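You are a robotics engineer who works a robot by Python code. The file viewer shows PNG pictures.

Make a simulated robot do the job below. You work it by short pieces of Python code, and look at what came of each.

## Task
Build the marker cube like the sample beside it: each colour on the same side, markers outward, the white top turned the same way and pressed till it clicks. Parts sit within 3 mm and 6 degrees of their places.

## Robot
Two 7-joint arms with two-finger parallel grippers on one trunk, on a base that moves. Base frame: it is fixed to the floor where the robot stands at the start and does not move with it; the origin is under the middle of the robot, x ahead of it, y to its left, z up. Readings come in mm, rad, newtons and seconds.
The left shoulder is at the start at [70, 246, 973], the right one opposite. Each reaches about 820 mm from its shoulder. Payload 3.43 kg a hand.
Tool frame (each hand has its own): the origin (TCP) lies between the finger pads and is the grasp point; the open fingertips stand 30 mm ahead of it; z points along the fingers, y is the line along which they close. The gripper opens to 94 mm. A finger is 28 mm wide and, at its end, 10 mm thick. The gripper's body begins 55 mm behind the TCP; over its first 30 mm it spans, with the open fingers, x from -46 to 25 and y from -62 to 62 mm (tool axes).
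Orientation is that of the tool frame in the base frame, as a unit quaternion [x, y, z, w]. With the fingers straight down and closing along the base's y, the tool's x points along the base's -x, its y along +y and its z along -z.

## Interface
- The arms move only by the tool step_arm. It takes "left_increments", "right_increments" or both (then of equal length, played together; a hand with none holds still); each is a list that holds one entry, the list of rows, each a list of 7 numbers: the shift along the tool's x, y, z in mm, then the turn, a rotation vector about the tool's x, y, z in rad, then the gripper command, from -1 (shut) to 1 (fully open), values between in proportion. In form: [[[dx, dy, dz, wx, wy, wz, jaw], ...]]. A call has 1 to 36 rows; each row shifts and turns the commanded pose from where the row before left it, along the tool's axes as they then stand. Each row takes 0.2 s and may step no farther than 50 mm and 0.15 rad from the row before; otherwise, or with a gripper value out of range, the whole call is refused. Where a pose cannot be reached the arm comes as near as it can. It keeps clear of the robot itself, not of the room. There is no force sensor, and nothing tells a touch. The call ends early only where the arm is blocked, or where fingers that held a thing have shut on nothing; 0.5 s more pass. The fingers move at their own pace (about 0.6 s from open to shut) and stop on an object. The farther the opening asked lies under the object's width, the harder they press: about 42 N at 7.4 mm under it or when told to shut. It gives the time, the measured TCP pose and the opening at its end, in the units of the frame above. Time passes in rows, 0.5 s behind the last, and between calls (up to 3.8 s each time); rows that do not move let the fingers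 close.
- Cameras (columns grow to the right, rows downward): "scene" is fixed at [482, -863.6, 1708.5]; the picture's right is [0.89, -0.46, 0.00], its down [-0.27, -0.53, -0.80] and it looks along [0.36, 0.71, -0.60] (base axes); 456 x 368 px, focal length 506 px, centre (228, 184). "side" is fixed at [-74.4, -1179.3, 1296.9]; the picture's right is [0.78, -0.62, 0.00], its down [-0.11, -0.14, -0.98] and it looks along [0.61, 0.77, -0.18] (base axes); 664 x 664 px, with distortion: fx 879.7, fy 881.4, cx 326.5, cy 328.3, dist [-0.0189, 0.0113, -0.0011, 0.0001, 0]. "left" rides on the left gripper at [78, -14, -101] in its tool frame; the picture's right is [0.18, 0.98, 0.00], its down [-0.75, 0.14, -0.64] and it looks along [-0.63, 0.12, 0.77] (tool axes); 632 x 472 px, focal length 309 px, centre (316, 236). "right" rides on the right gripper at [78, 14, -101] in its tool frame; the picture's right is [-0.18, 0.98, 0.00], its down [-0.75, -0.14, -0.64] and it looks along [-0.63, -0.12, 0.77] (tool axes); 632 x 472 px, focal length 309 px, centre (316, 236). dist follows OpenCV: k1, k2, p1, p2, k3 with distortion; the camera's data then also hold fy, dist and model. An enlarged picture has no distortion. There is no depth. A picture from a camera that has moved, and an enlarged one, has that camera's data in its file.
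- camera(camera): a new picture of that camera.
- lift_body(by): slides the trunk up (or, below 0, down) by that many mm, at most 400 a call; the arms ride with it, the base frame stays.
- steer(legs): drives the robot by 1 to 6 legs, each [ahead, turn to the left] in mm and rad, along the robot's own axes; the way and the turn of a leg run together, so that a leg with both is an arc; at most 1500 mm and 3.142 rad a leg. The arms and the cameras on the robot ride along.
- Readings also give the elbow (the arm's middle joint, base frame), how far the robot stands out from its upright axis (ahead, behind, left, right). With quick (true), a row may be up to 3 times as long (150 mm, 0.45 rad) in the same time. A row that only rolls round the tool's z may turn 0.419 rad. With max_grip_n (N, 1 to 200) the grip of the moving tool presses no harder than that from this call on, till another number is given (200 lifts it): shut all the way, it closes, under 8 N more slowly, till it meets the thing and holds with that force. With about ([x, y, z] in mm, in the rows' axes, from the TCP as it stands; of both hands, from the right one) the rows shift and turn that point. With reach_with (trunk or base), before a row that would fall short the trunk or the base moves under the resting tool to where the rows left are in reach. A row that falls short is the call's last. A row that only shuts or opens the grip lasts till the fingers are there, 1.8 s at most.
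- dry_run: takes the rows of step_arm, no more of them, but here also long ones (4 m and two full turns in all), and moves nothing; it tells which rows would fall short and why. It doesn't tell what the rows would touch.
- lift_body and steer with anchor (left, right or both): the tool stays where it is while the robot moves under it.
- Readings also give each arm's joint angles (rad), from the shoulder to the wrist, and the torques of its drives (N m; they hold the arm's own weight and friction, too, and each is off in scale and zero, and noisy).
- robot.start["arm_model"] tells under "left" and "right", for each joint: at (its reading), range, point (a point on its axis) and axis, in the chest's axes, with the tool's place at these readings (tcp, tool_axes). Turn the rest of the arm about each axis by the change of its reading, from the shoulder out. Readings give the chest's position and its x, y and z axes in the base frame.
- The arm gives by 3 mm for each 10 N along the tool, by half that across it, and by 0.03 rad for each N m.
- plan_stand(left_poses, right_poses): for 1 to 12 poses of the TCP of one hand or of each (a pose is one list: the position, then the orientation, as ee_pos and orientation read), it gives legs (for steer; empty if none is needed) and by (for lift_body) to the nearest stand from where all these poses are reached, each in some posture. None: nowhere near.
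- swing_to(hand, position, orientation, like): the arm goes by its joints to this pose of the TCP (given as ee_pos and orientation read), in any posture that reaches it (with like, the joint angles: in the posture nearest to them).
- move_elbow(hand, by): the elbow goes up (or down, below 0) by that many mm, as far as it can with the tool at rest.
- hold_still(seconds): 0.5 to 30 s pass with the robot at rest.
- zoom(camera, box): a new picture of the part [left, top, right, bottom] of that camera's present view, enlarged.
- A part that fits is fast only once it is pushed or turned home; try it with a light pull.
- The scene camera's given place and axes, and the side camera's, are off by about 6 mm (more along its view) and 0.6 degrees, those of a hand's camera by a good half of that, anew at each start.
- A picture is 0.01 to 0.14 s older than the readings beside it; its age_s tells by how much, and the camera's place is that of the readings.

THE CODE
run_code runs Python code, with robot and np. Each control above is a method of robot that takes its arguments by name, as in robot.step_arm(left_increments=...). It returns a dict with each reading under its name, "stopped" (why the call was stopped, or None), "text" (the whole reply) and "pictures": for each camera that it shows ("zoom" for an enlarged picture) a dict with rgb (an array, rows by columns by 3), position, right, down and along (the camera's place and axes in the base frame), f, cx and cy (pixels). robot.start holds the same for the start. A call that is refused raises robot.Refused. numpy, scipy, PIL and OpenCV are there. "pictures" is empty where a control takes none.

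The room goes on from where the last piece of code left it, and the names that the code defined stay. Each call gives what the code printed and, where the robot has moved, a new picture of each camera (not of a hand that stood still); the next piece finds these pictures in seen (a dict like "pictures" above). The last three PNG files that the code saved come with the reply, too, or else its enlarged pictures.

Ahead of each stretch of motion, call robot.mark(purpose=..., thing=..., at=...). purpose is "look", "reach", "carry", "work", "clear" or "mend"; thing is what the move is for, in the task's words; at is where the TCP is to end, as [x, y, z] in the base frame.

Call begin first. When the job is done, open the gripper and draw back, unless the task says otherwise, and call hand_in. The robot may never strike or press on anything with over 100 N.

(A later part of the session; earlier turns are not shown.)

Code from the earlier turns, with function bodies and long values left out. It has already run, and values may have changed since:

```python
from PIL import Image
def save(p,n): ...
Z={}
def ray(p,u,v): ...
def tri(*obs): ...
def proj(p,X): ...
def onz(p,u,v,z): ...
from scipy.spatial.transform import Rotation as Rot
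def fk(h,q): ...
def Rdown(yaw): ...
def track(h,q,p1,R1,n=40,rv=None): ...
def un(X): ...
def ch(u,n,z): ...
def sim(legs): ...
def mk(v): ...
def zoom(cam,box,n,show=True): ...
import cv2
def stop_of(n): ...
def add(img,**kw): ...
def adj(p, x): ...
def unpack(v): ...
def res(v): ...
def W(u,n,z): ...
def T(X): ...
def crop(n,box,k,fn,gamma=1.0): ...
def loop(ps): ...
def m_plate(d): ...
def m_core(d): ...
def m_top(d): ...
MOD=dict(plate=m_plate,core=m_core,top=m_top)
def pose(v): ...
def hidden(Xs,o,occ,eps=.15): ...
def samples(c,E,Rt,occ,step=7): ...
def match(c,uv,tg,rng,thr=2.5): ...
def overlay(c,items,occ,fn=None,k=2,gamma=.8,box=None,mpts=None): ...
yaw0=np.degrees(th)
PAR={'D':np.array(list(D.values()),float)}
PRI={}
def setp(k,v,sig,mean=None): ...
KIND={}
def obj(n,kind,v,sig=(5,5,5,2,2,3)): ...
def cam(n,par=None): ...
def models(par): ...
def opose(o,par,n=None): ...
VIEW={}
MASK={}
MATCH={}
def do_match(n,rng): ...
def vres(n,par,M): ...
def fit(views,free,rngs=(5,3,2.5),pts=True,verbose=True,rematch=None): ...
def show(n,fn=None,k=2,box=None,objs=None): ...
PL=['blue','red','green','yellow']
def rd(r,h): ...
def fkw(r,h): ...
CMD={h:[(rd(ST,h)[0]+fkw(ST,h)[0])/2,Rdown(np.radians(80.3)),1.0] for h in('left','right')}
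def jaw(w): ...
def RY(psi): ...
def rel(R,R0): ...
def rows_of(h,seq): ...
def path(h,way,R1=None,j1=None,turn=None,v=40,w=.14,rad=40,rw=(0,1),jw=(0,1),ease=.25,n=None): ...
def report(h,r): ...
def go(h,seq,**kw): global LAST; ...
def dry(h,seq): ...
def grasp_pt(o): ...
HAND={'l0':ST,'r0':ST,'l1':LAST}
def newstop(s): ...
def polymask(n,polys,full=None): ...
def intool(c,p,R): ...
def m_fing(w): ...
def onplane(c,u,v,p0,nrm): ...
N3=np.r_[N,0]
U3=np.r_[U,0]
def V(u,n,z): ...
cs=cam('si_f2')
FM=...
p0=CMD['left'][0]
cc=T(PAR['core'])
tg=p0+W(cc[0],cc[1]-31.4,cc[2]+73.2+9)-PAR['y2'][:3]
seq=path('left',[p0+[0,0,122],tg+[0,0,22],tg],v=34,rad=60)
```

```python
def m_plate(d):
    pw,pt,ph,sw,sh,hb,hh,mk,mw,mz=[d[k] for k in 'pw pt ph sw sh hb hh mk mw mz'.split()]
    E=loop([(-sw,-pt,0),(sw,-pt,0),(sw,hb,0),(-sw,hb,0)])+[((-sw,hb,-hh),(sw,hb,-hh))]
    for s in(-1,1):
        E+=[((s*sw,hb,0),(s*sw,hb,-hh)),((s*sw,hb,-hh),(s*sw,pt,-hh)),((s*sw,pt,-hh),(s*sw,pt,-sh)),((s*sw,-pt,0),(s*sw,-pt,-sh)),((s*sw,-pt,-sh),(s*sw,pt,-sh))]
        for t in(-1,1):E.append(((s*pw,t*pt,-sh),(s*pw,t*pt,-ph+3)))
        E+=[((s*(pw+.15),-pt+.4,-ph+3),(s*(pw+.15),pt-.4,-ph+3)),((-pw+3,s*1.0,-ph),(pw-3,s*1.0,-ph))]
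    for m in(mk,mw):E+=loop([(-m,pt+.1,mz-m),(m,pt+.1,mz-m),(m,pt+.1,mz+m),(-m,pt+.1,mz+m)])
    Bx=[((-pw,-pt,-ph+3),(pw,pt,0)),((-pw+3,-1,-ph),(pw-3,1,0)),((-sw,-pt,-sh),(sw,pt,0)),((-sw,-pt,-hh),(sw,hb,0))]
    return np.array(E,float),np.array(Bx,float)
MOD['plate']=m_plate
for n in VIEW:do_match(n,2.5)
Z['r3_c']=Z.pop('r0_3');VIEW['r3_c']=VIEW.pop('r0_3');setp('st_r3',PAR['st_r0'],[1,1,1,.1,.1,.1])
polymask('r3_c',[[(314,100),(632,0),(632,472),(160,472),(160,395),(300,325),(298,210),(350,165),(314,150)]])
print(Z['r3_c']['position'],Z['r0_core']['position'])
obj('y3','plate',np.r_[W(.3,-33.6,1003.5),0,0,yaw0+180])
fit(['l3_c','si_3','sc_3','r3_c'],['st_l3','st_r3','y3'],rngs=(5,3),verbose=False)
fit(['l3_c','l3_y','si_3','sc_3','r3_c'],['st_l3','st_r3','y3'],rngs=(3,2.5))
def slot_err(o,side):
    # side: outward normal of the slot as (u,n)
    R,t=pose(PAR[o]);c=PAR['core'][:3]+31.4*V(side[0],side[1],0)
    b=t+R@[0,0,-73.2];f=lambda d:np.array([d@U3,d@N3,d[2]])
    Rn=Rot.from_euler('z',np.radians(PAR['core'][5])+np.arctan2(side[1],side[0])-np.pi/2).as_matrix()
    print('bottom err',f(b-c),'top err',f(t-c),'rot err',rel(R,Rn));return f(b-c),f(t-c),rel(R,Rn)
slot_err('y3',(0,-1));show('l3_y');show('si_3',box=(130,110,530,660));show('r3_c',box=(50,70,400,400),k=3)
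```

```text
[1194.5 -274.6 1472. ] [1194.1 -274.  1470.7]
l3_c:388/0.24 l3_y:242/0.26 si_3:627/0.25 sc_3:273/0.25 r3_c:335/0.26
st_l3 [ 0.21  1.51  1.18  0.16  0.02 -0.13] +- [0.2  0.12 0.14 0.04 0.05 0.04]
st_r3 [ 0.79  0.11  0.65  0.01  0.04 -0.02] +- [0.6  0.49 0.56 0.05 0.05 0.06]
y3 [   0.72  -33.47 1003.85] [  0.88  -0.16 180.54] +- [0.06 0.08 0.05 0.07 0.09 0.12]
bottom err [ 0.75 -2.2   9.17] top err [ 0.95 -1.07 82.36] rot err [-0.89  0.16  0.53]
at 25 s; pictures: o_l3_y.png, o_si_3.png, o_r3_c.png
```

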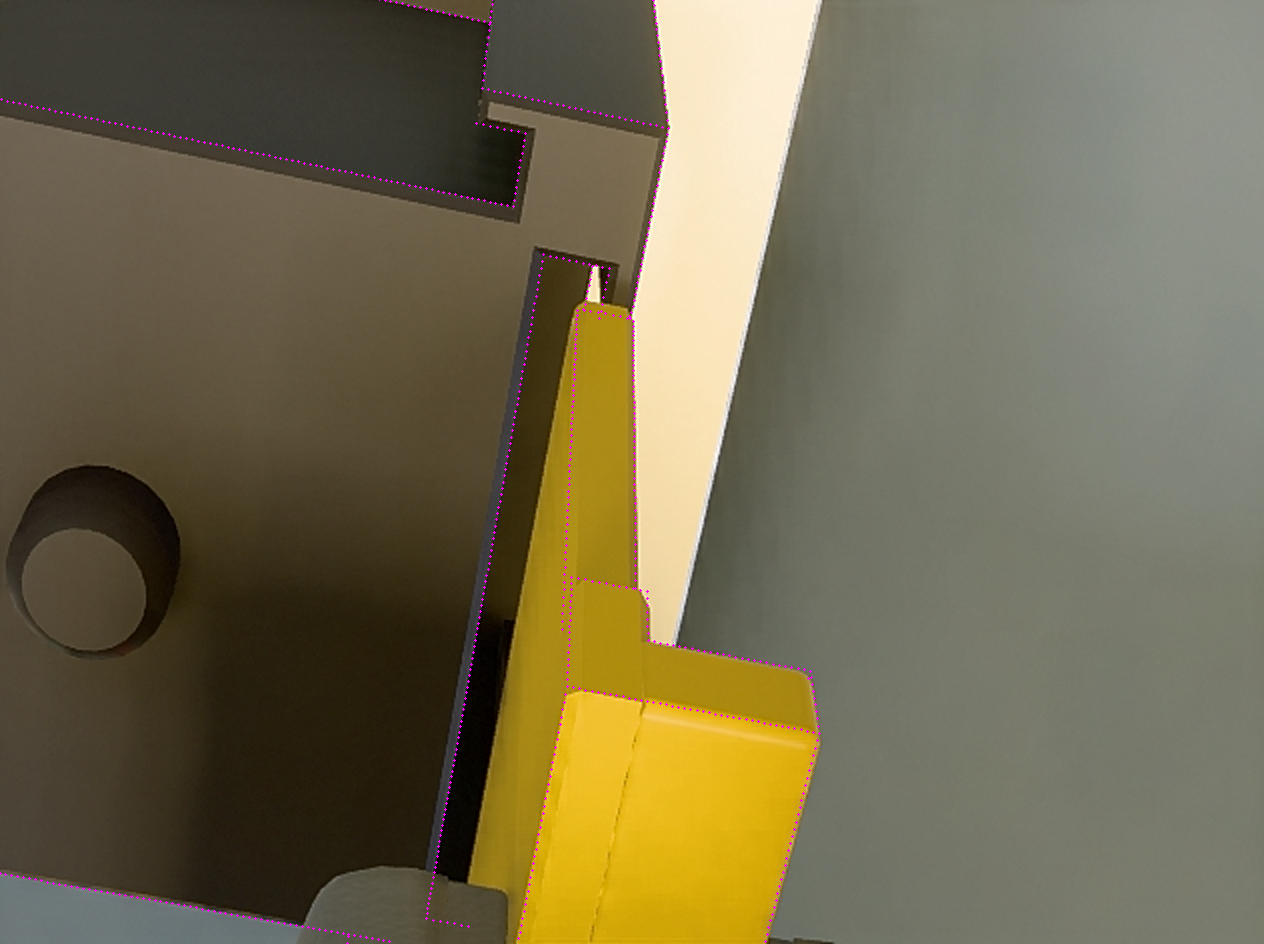

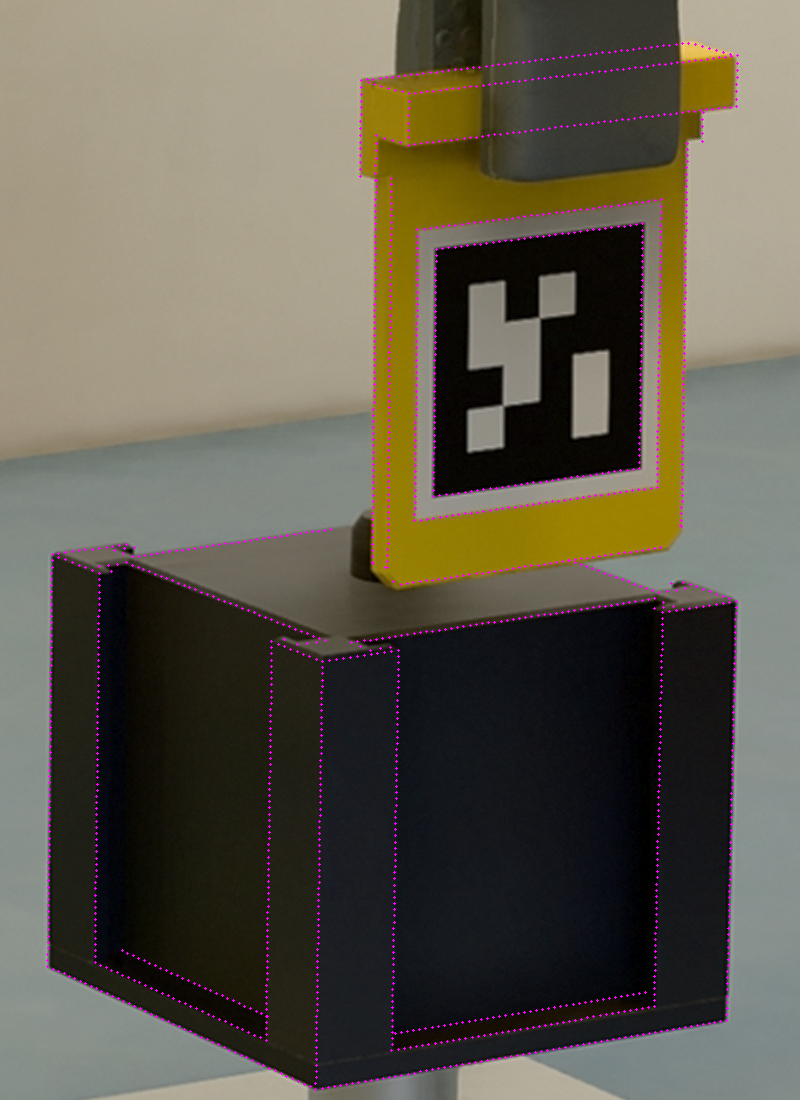

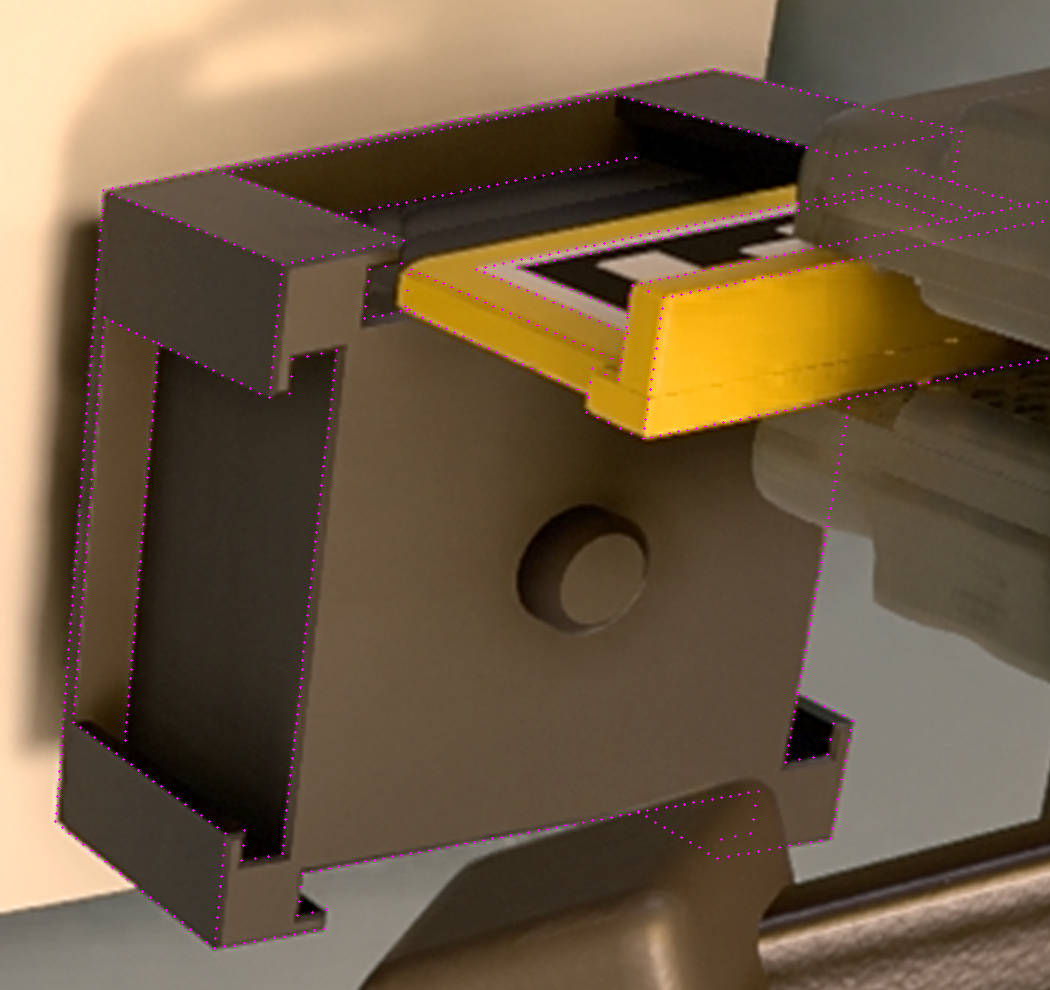

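```python
OCC={}
def hand_boxes(w,h='left'):
    Bx=[[(-48,-64,-140),(27,64,-53)],[(20,-38,-140),(102,12,-83)] if h=='left' else [(20,-12,-140),(102,38,-83)],[(-50,-50,-260),(50,50,-120)]]
    for s in(-1,1):Bx+=[np.sort([(-16,s*(w/2+.8),-55),(16,s*(w/2+13),31)],0),np.sort([(-17,s*(w/2-2),-55),(17,s*(w/2+19),1)],0)]
    return np.array(Bx,float)
def do_match(n,rng):
    c=cam(n);M=models(PAR);occ=[(opose(o,PAR,n),M[KIND[o]][1]) for o in VIEW[n]]+OCC.get(n,[]);out=[]
    for o in VIEW[n]:
        oc=list(occ)
        if o in PL:oc+=[(pose(np.r_[PAR[q][:3],0,0,yaw0]),np.array([[(-32,-7,-80),(32,9,-57)]],float)) for q in VIEW[n] if q in PL]
        idx,ss,uv,tg=samples(c,M[KIND[o]][0],opose(o,PAR,n),oc)
        if n in MASK and len(uv):
            ok=~MASK[n][uv[:,1].astype(int),uv[:,0].astype(int)];idx,uv,tg=idx[ok],uv[ok],tg[ok]
        if not len(uv):continue
        m,nr,ok=match(c,uv,tg,rng);out.append((o,idx[ok],m[ok]))
    MATCH[n]=out
def show(n,fn=None,k=2,box=None,ret=False):
    M=models(PAR);ob=VIEW[n]
    return overlay(cam(n),[(M[KIND[o]][0],opose(o,PAR,n)) for o in ob],[(opose(o,PAR,n),M[KIND[o]][1]) for o in ob]+OCC.get(n,[]),None if ret else (fn or 'o_'+n+'.png'),k=k,box=box)
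def vec(R,t):
    z=R[:,2];ax=np.cross([0,0,1.],z);a=np.arcsin(np.linalg.norm(ax));rv=ax/max(np.linalg.norm(ax),1e-12)*a
    Rz=Rot.from_rotvec(-rv).as_matrix()@R;yw=np.arctan2(Rz[1,0],Rz[0,0]);return np.r_[t,np.degrees((Rz.T@rv)[:2]),np.degrees(yw)]
def moved(v,c0,c1):
    R,t=pose(v);dR=c1[1]@c0[1].T;return vec(dR@R,c1[0]+dR@(t-c0[0]))
def goal_for(h,o,Rg,tg_):
    R,t=pose(PAR[o]);dR=Rg@R.T;return tg_+dR@(CMD[h][0]-t),dR@CMD[h][1]
def slot_pose(side,hgt):
    return Rot.from_euler('z',np.radians(PAR['core'][5])+np.arctan2(side[1],side[0])-np.pi/2).as_matrix(),PAR['core'][:3]+31.4*V(side[0],side[1],0)+[0,0,73.2+hgt]
def autobox(c,Xs,m,asp,minw):
    uv=proj(c,Xs);lo,hi=uv.min(0)-m,uv.max(0)+m;ce=(lo+hi)/2;w=max(hi[0]-lo[0],(hi[1]-lo[1])*asp,minw);hh=w/asp;H,Wd=c['rgb'].shape[:2]
    x=np.clip(ce[0]-w/2,0,Wd-w);y=np.clip(ce[1]-hh/2,0,H-hh);return [x,y,x+w,y+hh]
def opts(o):
    R,t=pose(PAR[o]);return models(PAR)[KIND[o]][0].reshape(-1,3)@R.T+t
PLACED=[]
def shots(k,o,h='left'):
    k=str(k);R,t=pose(PAR[o]);Rc=CMD[h][1];tcp=t+R@[0,4,0]+[0,0,16.5]
    HB=hand_boxes(LAST[h+'_gripper_width']+1,h);Xs=np.vstack([opts(o),opts('core')]);out=[]
    for s in('l'+k,'r'+k):setp('st_'+s,np.zeros(6),[1.5,1.5,1.5,.15,.15,.15]);HAND[s]=LAST
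    for cn,n in(('left','l'+k+'_c'),('right','r'+k+'_c'),('side','si_'+k),('scene','sc_'+k)):
        c=robot.camera(camera=cn)['pictures'][cn];H,Wd=c['rgb'].shape[:2]
        if cn in('side','scene'):x=PAR['cam_'+cn];c=adj(c,np.r_[x[:3],np.radians(x[3:])])
        zoom(cn,autobox(c,Xs if cn!=h else np.vstack([opts('core'),t+R@[0,10,0]+Rc@[28,0,0]]),8 if cn==h else 4,Wd/H,Wd/6),n,False);VIEW[n]=['core',o]+PLACED;out.append(n)
        OCC[n]=[((Rc,tcp),HB[[0,3,4,5,6]] if cn==h else HB)]
    return out
def measure(vs,o,rng=5):
    for n in vs:
        if 'st_'+stop_of(n) in PAR:
            keep=VIEW[n];M=models(PAR);OCC[n].append((pose(PAR[o]),M[KIND[o]][1]+np.array([[-1.5],[1.5]])));VIEW[n]=[q for q in keep if q!=o]
            fit([n],['st_'+stop_of(n)],rngs=(12,8,5,3),verbose=False);VIEW[n]=keep;OCC[n].pop()
    fit(vs,[o],rngs=(rng,4),verbose=False)
    fit(vs,sorted({'st_'+stop_of(n) for n in vs if 'st_'+stop_of(n) in PAR})+[o],rngs=(3,2.5))
def sheet(vs,fn='sheet.png'):
    ims=[show(n,ret=True) for n in vs];ims=[cv2.resize(i,(int(i.shape[1]*700/i.shape[0]),700),interpolation=cv2.INTER_AREA) for i in ims]
    rows=[np.hstack(ims[i:i+2]) for i in range(0,len(ims),2)];w=max(r.shape[1] for r in rows)
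    Image.fromarray(np.vstack([np.pad(r,((0,0),(0,w-r.shape[1]),(0,0))) for r in rows])).save(fn)
c0=list(CMD['left']);p1,R1=goal_for('left','y3',*slot_pose((0,-1),2.5))
r=go('left',path('left',[p1],R1,n=2))
obj('y4','plate',moved(PAR['y3'],c0,CMD['left']),(3,3,3,.7,.7,.7));vs=shots(4,'y4');measure(vs,'y4',7);slot_err('y4',(0,-1));sheet(vs)
```

```text
t 25.6 stopped None cmd [  -1.27  -36.46 1012.67] read-cmd [-0.63  0.79 -1.57] [ 0.17 -0.1   0.19] fk-cmd [-0.06  1.4  -0.37] [ 0.18 -0.19  0.01] w 10.7
  q [1.915, 0.466, 1.318, 1.625, 1.321, 1.747, -1.023] tau [21.97, 0.81, 7.78, -2.92, -0.17, -0.16, 0.02] {"left joints allow a turn about the tool's z of": [1.92, -4.712]}
l4_c:392/0.27 r4_c:386/0.26 si_4:624/0.25 sc_4:372/0.25
st_l4 [ 0.01 -0.45  0.95  0.13 -0.05 -0.02] +- [0.24 0.14 0.19 0.04 0.06 0.05]
st_r4 [ 0.75 -0.27  1.12  0.02  0.05 -0.  ] +- [0.69 0.51 0.64 0.05 0.05 0.07]
y4 [ -0.71 -32.07 996.4 ] [ -0.18   0.17 179.85] +- [0.07 0.09 0.05 0.07 0.09 0.12]
bottom err [-0.26  0.55  1.72] top err [-0.48  0.32 74.92] rot err [ 0.18 -0.17 -0.16]
at 26 s; pictures: scene, left, side, sheet.png
```

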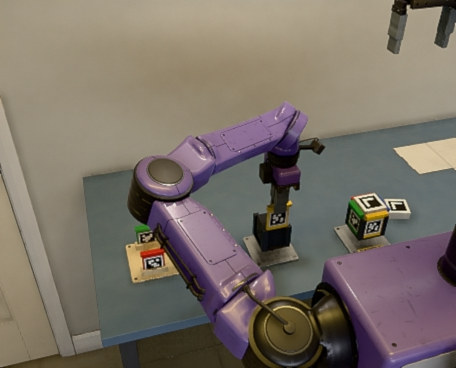

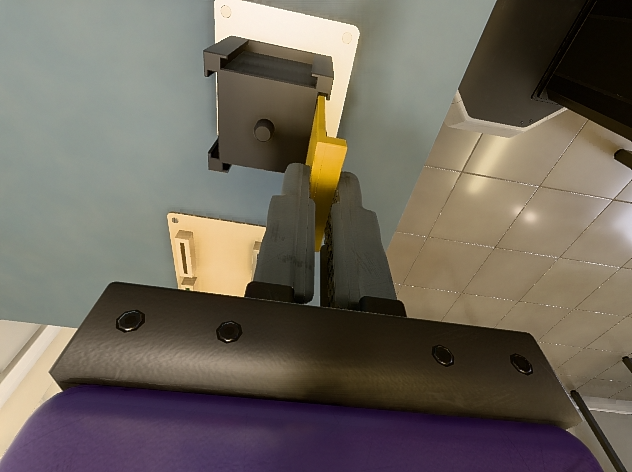

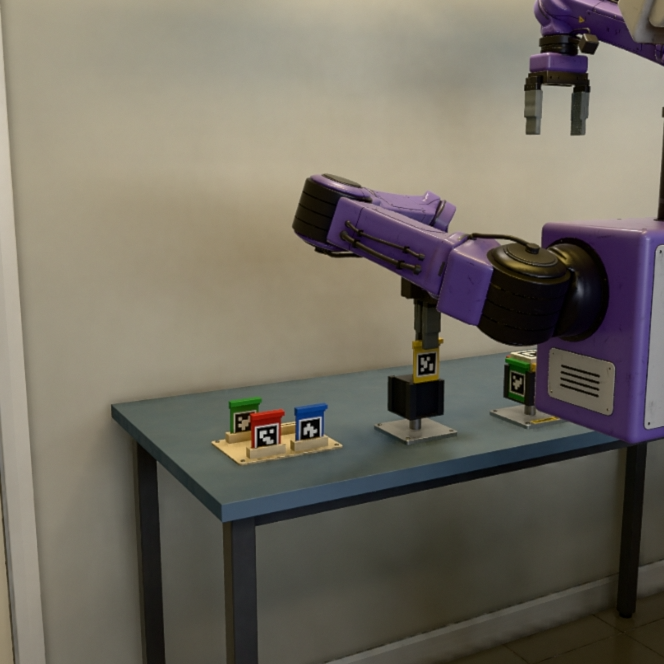

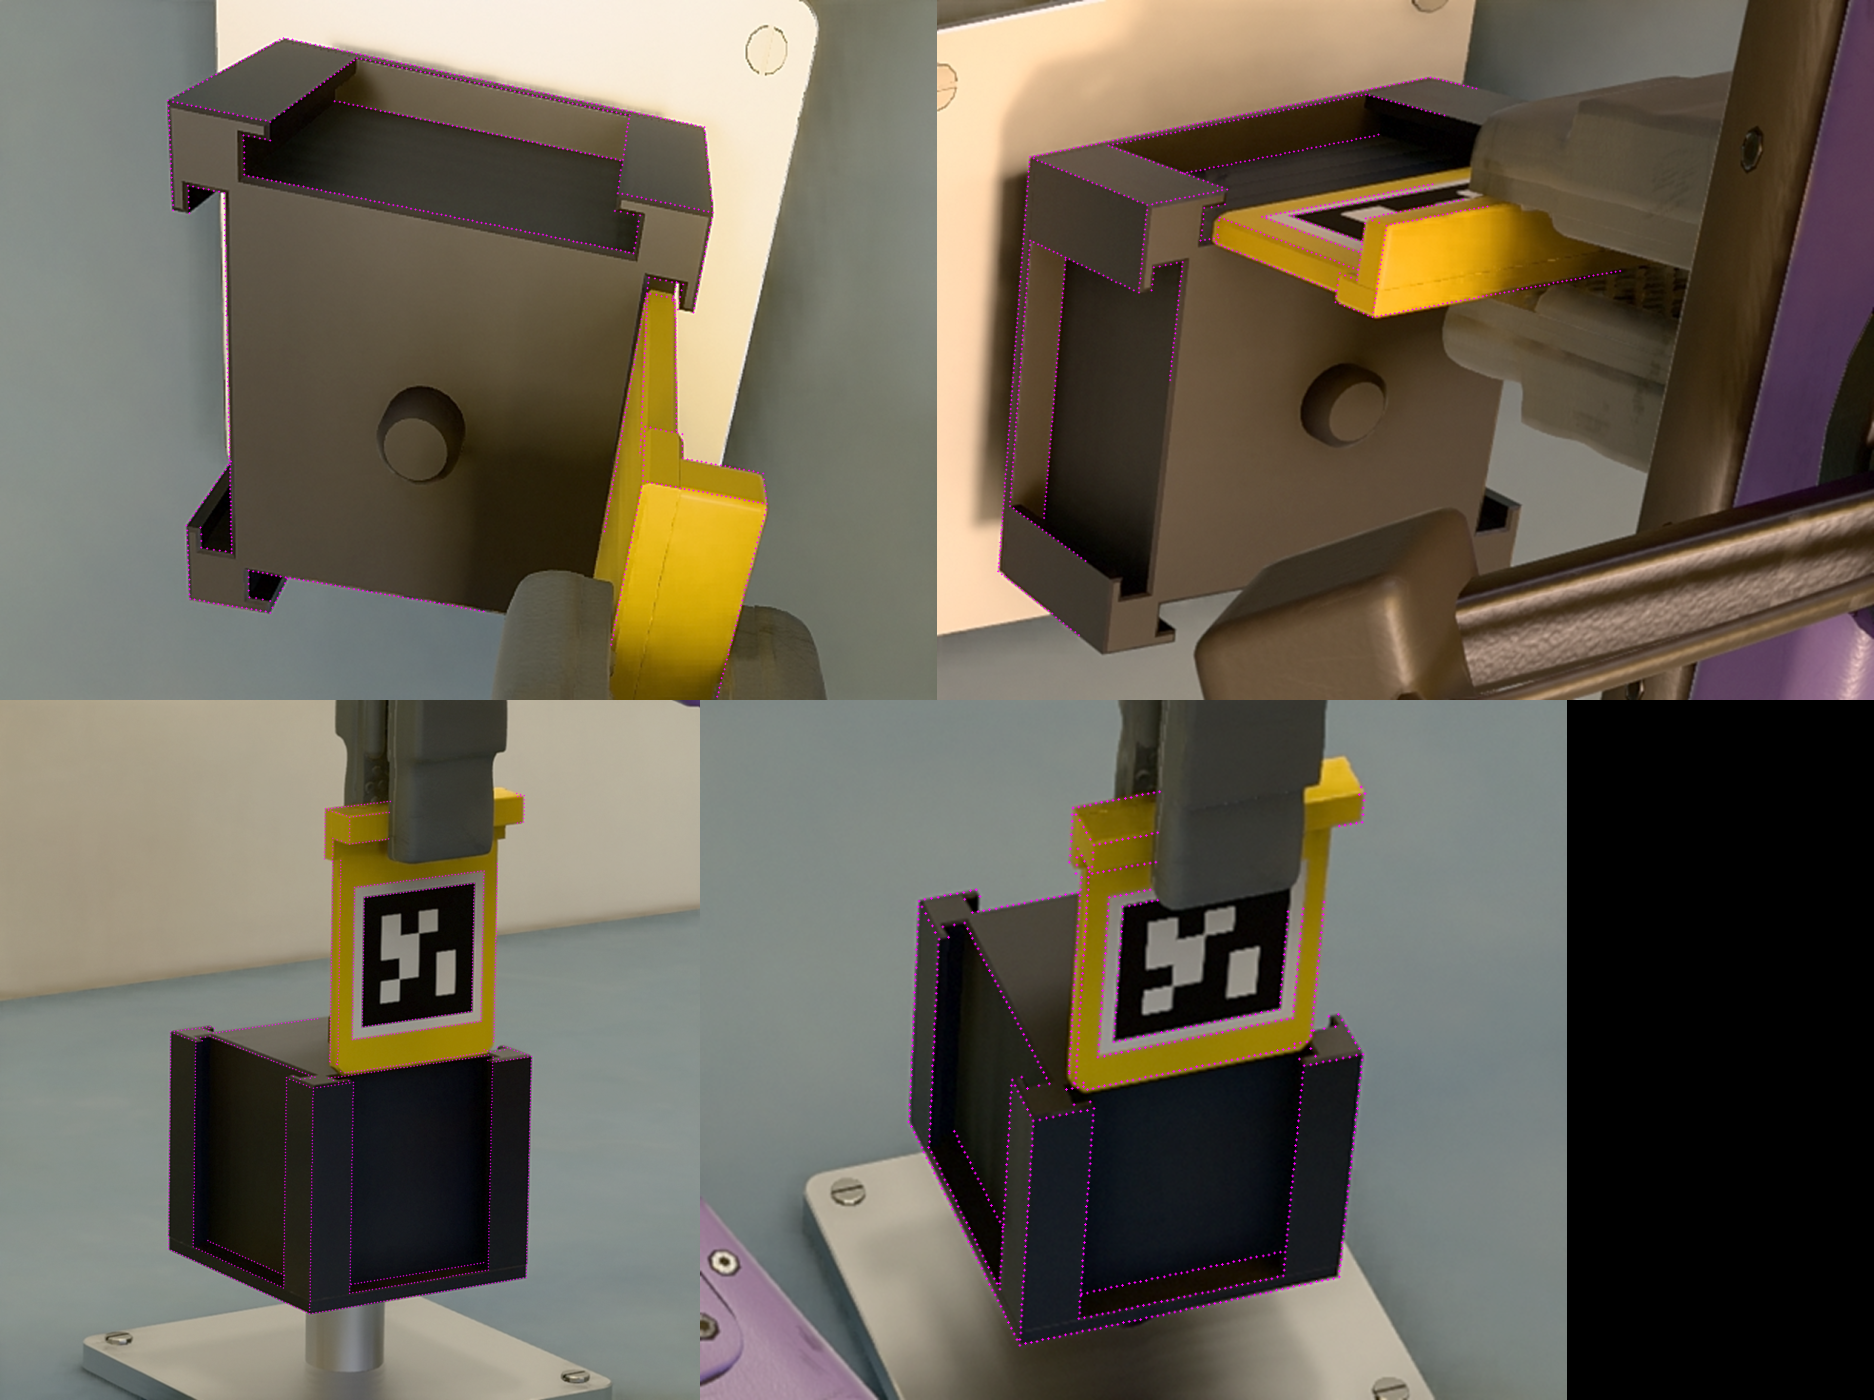

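```python
def step_meas(k,o_prev,o,side,seq,h='left',rng=7,use=None):
    global vs
    c0=list(CMD[h]);go(h,seq)
    obj(o,'plate',moved(PAR[o_prev],c0,CMD[h]),(3,3,3,.7,.7,.7));vs=shots(k,o);measure([vs[i] for i in use] if use else vs,o,rng);e=slot_err(o,side);sheet(vs);return e
e=step_meas(5,'y4','y5',(0,-1),path('left',[CMD['left'][0]+V(.2,-.4,-2),CMD['left'][0]+V(.2,-.4,-8)],n=3,rad=0.1))
```

```text
t 26.5 stopped None cmd [  -1.07  -36.86 1004.67] read-cmd [-1.5   0.96 -0.67] [-0.28 -0.13  0.07] fk-cmd [-0.3   0.22 -0.42] [-0.21 -0.08  0.16] w 10.7
  q [1.901, 0.463, 1.312, 1.623, 1.319, 1.737, -1.016] tau [22.31, 0.91, 7.44, -3.36, -0.8, -0.55, -0.02] {"left joints allow a turn about the tool's z of": [1.92, -4.712]}
l5_c:396/0.25 r5_c:375/0.29 si_5:598/0.25 sc_5:366/0.25
st_l5 [-0.11 -0.26 -0.02  0.2   0.03 -0.1 ] +- [0.24 0.14 0.18 0.04 0.07 0.05]
st_r5 [ 0.76  0.39 -0.05  0.06  0.02 -0.  ] +- [0.73 0.53 0.68 0.05 0.05 0.07]
y5 [ -0.36 -32.25 989.21] [  0.13   0.1  179.92] +- [0.07 0.09 0.05 0.07 0.09 0.12]
bottom err [-0.   -0.02 -5.47] top err [-0.13  0.15 67.73] rot err [-0.13 -0.1  -0.09]
at 26 s; pictures: scene, left, side, sheet.png
```

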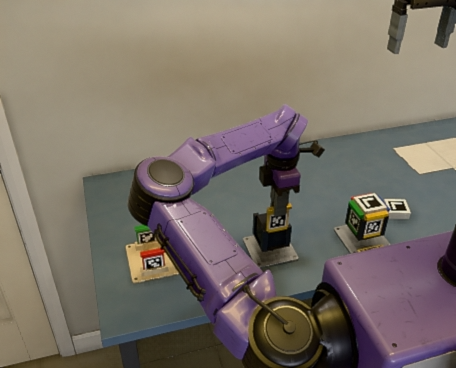

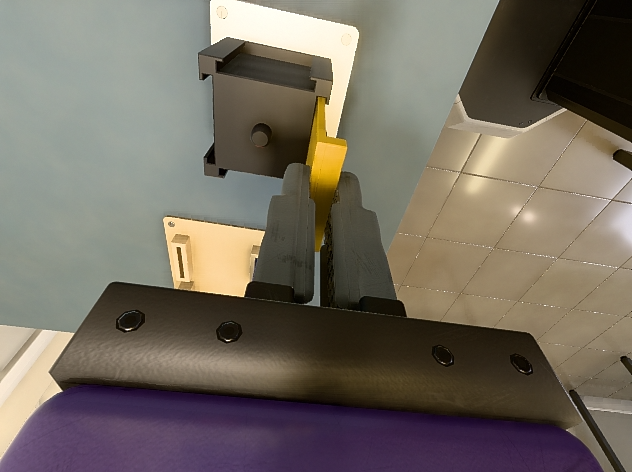

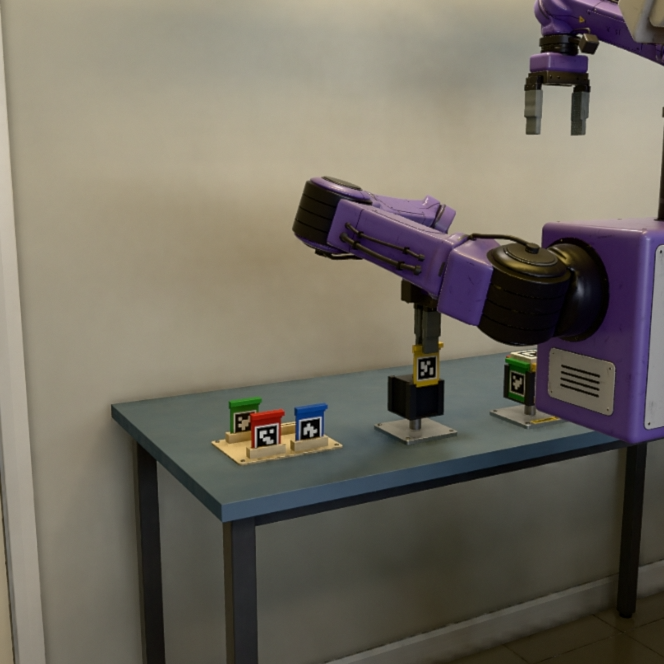

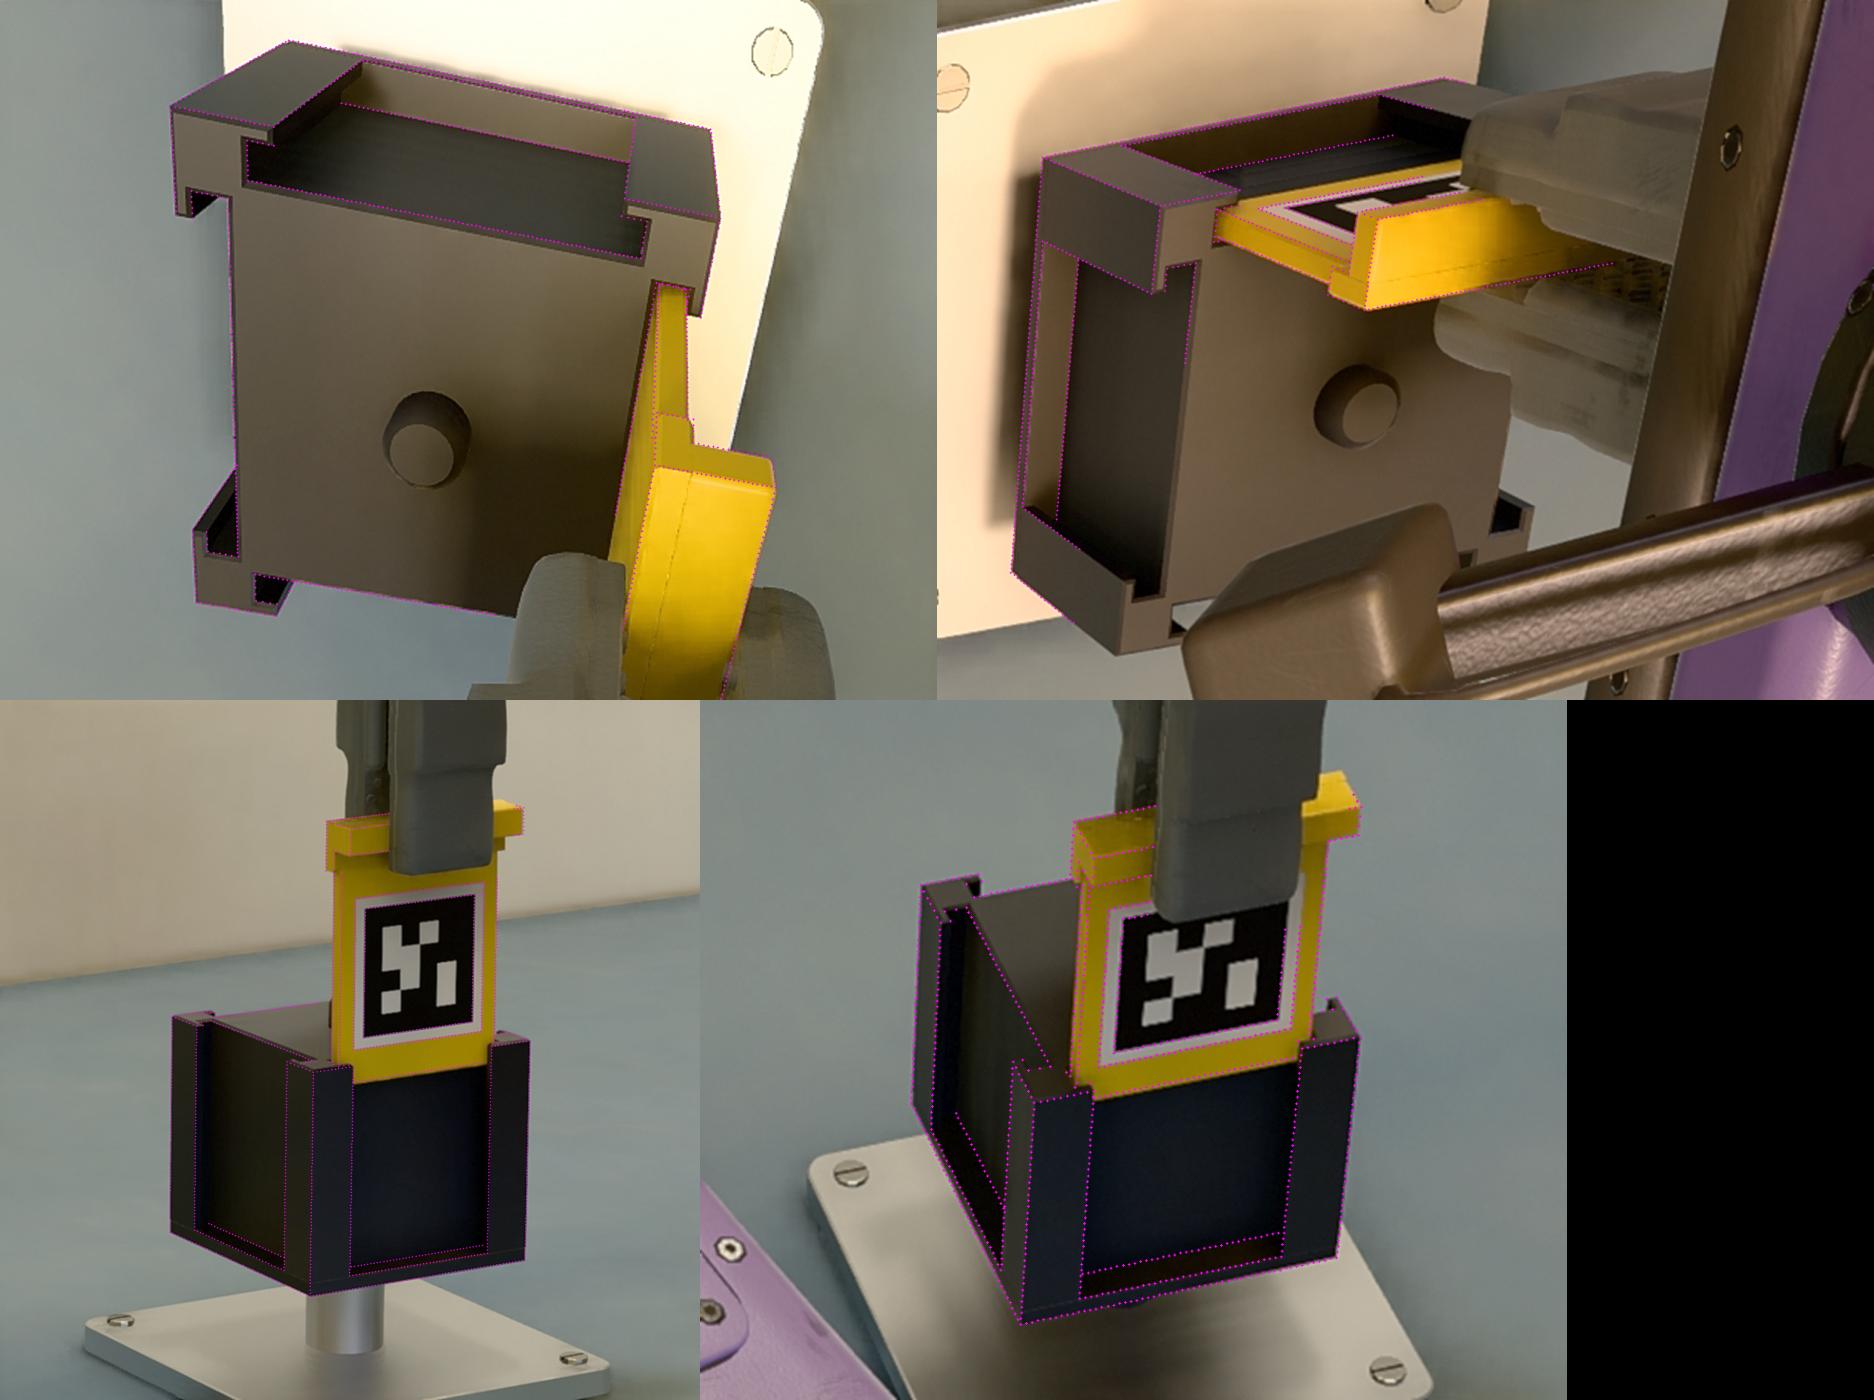

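```python
e=step_meas(6,'y5','y6',(0,-1),path('left',[CMD['left'][0]+V(0,0,-53.8)],v=11))
```

```text
t 28.0 stopped None cmd [ -1.07 -36.86 950.87] read-cmd [-0.74 -0.42 -0.27] [ 0.19 -0.32 -0.05] fk-cmd [-1.77 -0.51  0.38] [ 0.22 -0.25 -0.06] w 10.7
  q [1.81, 0.469, 1.279, 1.649, 1.272, 1.627, -0.946] tau [19.75, 1.29, 5.9, -2.15, -0.31, 0.08, -0.01] {"left joints allow a turn about the tool's z of": [2.094, -4.887]}
l6_c:381/0.24 r6_c:175/0.41 si_6:506/0.25 sc_6:300/0.25
st_l6 [ 0.1   0.55  1.04  0.21 -0.05 -0.04] +- [0.25 0.12 0.15 0.05 0.09 0.06]
st_r6 [ 0.43 -0.22  0.34  0.07  0.03 -0.  ] +- [1.04 0.86 1.11 0.07 0.09 0.1 ]
y6 [ -0.68 -32.58 935.99] [ -0.02   0.27 179.59] +- [0.06 0.07 0.05 0.09 0.1  0.13]
bottom err [ -0.1   -0.16 -58.7 ] top err [-0.44 -0.18 14.5 ] rot err [ 0.02 -0.27 -0.42]
at 28 s; pictures: scene, left, side, sheet.png
```

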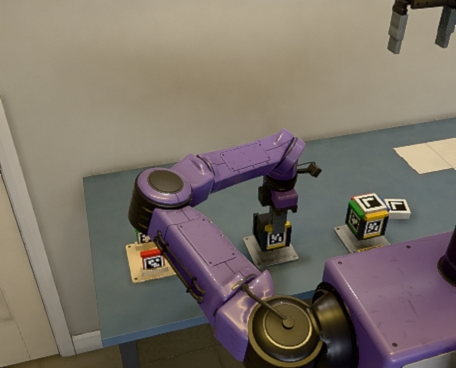

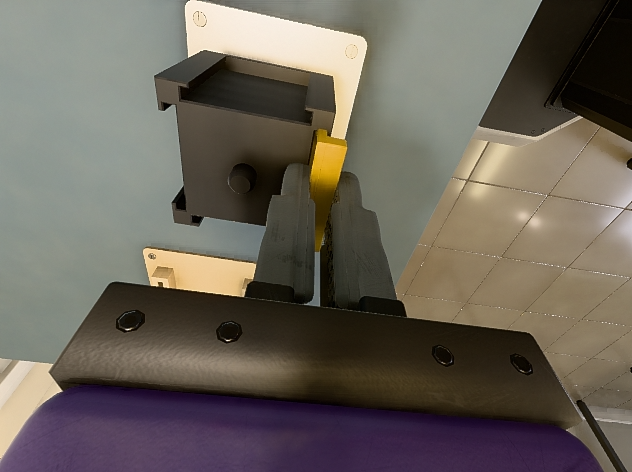

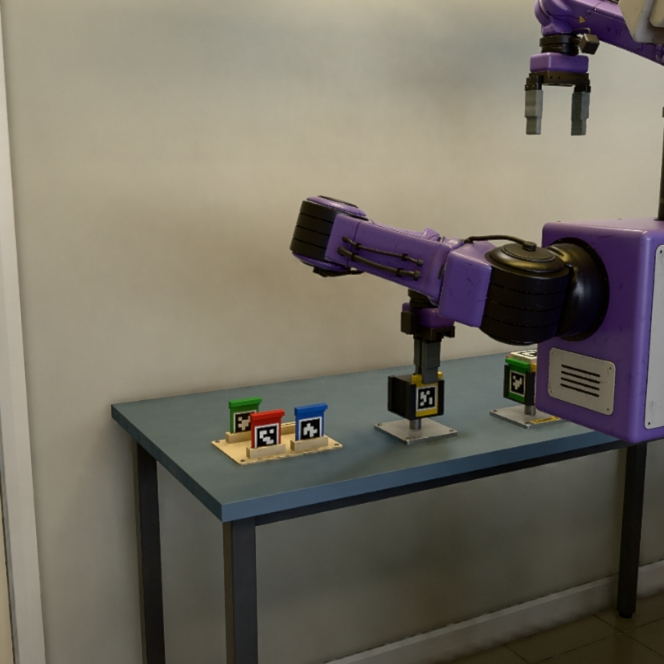

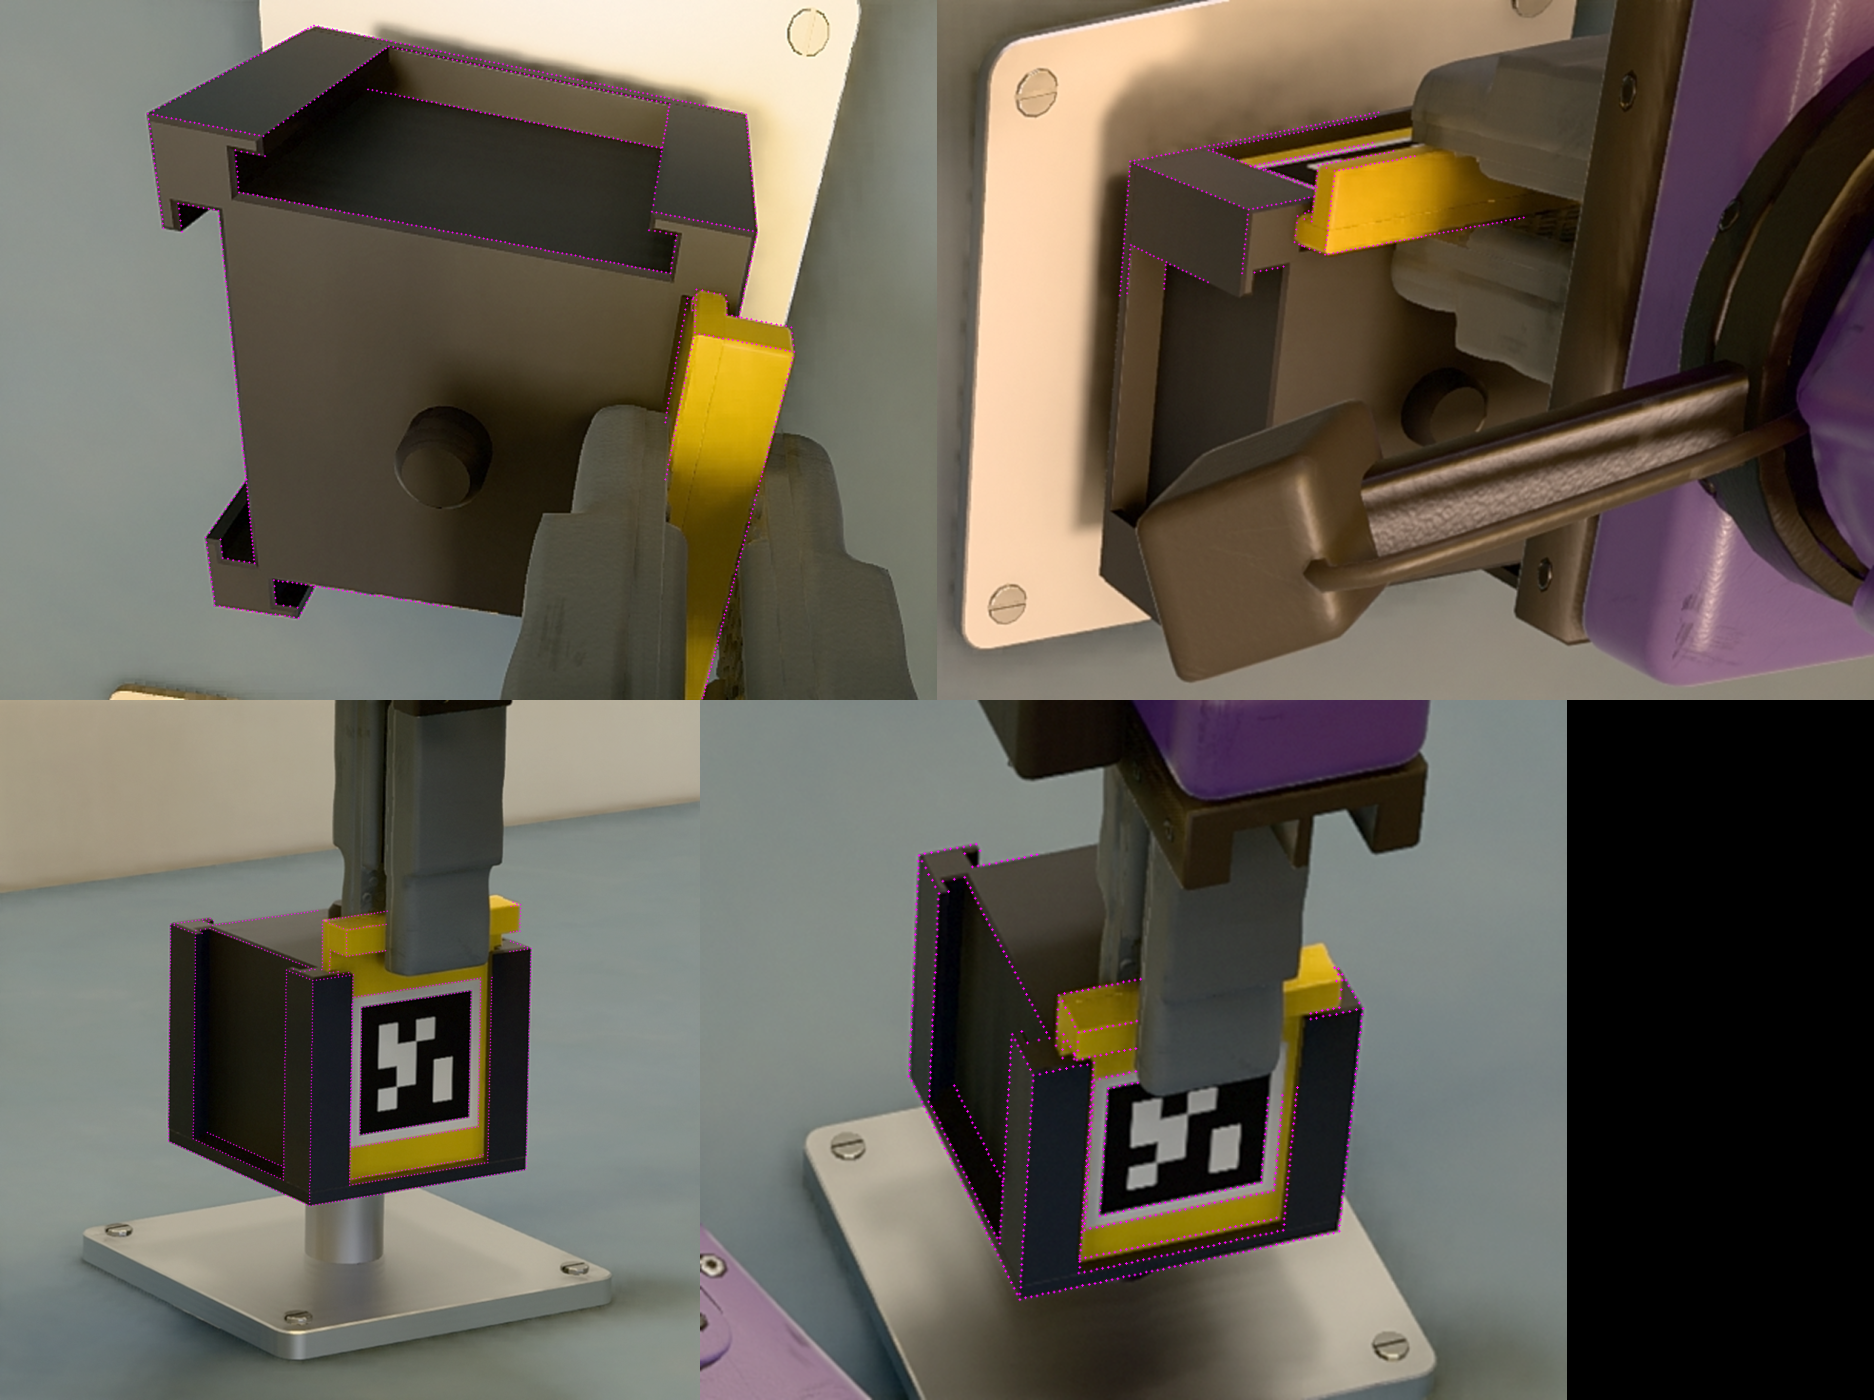

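```python
OFF=V(-1.5,.6,-28)
def release(h,thing,w=24,up=32):
    p,R,_=CMD[h];robot.mark(purpose='clear',thing=thing,at=(p+[0,0,up]).tolist())
    seq=[(p,R,jaw(w))]+[(a,b,jaw(w)) for a,b,_ in path(h,[p+[0,0,up]],v=16)];return go(h,seq)
def grasp_cmd(o,depth=11.7):
    t=T(PAR[o]);return W(t[0],t[1]+2.7-4,t[2]-depth)-OFF
release('left','yellow plate');PLACED=['y6']
g=grasp_cmd('blue');p0=CMD['left'][0];robot.mark(purpose='reach',thing='blue plate',at=g.tolist())
seq=path('left',[np.r_[g[:2],p0[2]+4],g],RY(90),jaw(28),v=32,rad=40,ease=.35)
r=go('left',seq)
newstop('l7');PRI['st_l7']=(np.zeros(6),np.array([2,2,2,.15,.15,.15]))
zoom('left',[230,60,430,230],'l7_b');zoom('side',[255,350,365,460],'si_7')
```

```text
t 29.7 stopped None cmd [ -1.07 -36.86 982.87] read-cmd [-0.35  0.26 -1.37] [-0.28 -0.13  0.07] fk-cmd [ 2.02 -0.74 -0.62] [-0.21 -0.11 -0.04] w 23.5
  q [1.866, 0.459, 1.295, 1.632, 1.307, 1.689, -0.986] tau [22.79, -0.4, 7.59, -3.1, 0.02, -0.03, -0.05] {"left joints allow a turn about the tool's z of": [1.92, -4.712]}
t 32.6 stopped None cmd [-208.46   -1.04  916.23] read-cmd [ 0.79 -2.11 -1.63] [-0.   -0.   -0.11] fk-cmd [ 0.97 -0.1  -2.05] [ 0.03 -0.03 -0.05] w 26.8
  q [1.822, 0.878, 1.133, 1.613, 1.258, 1.578, -1.368] tau [20.77, -1.88, 7.29, -1.39, -0.09, -0.15, -0.06] {"left joints allow a turn about the tool's z of": [1.571, -4.538]}
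at 33 s; pictures: scene, left, side, l7_b.png, si_7.png
```

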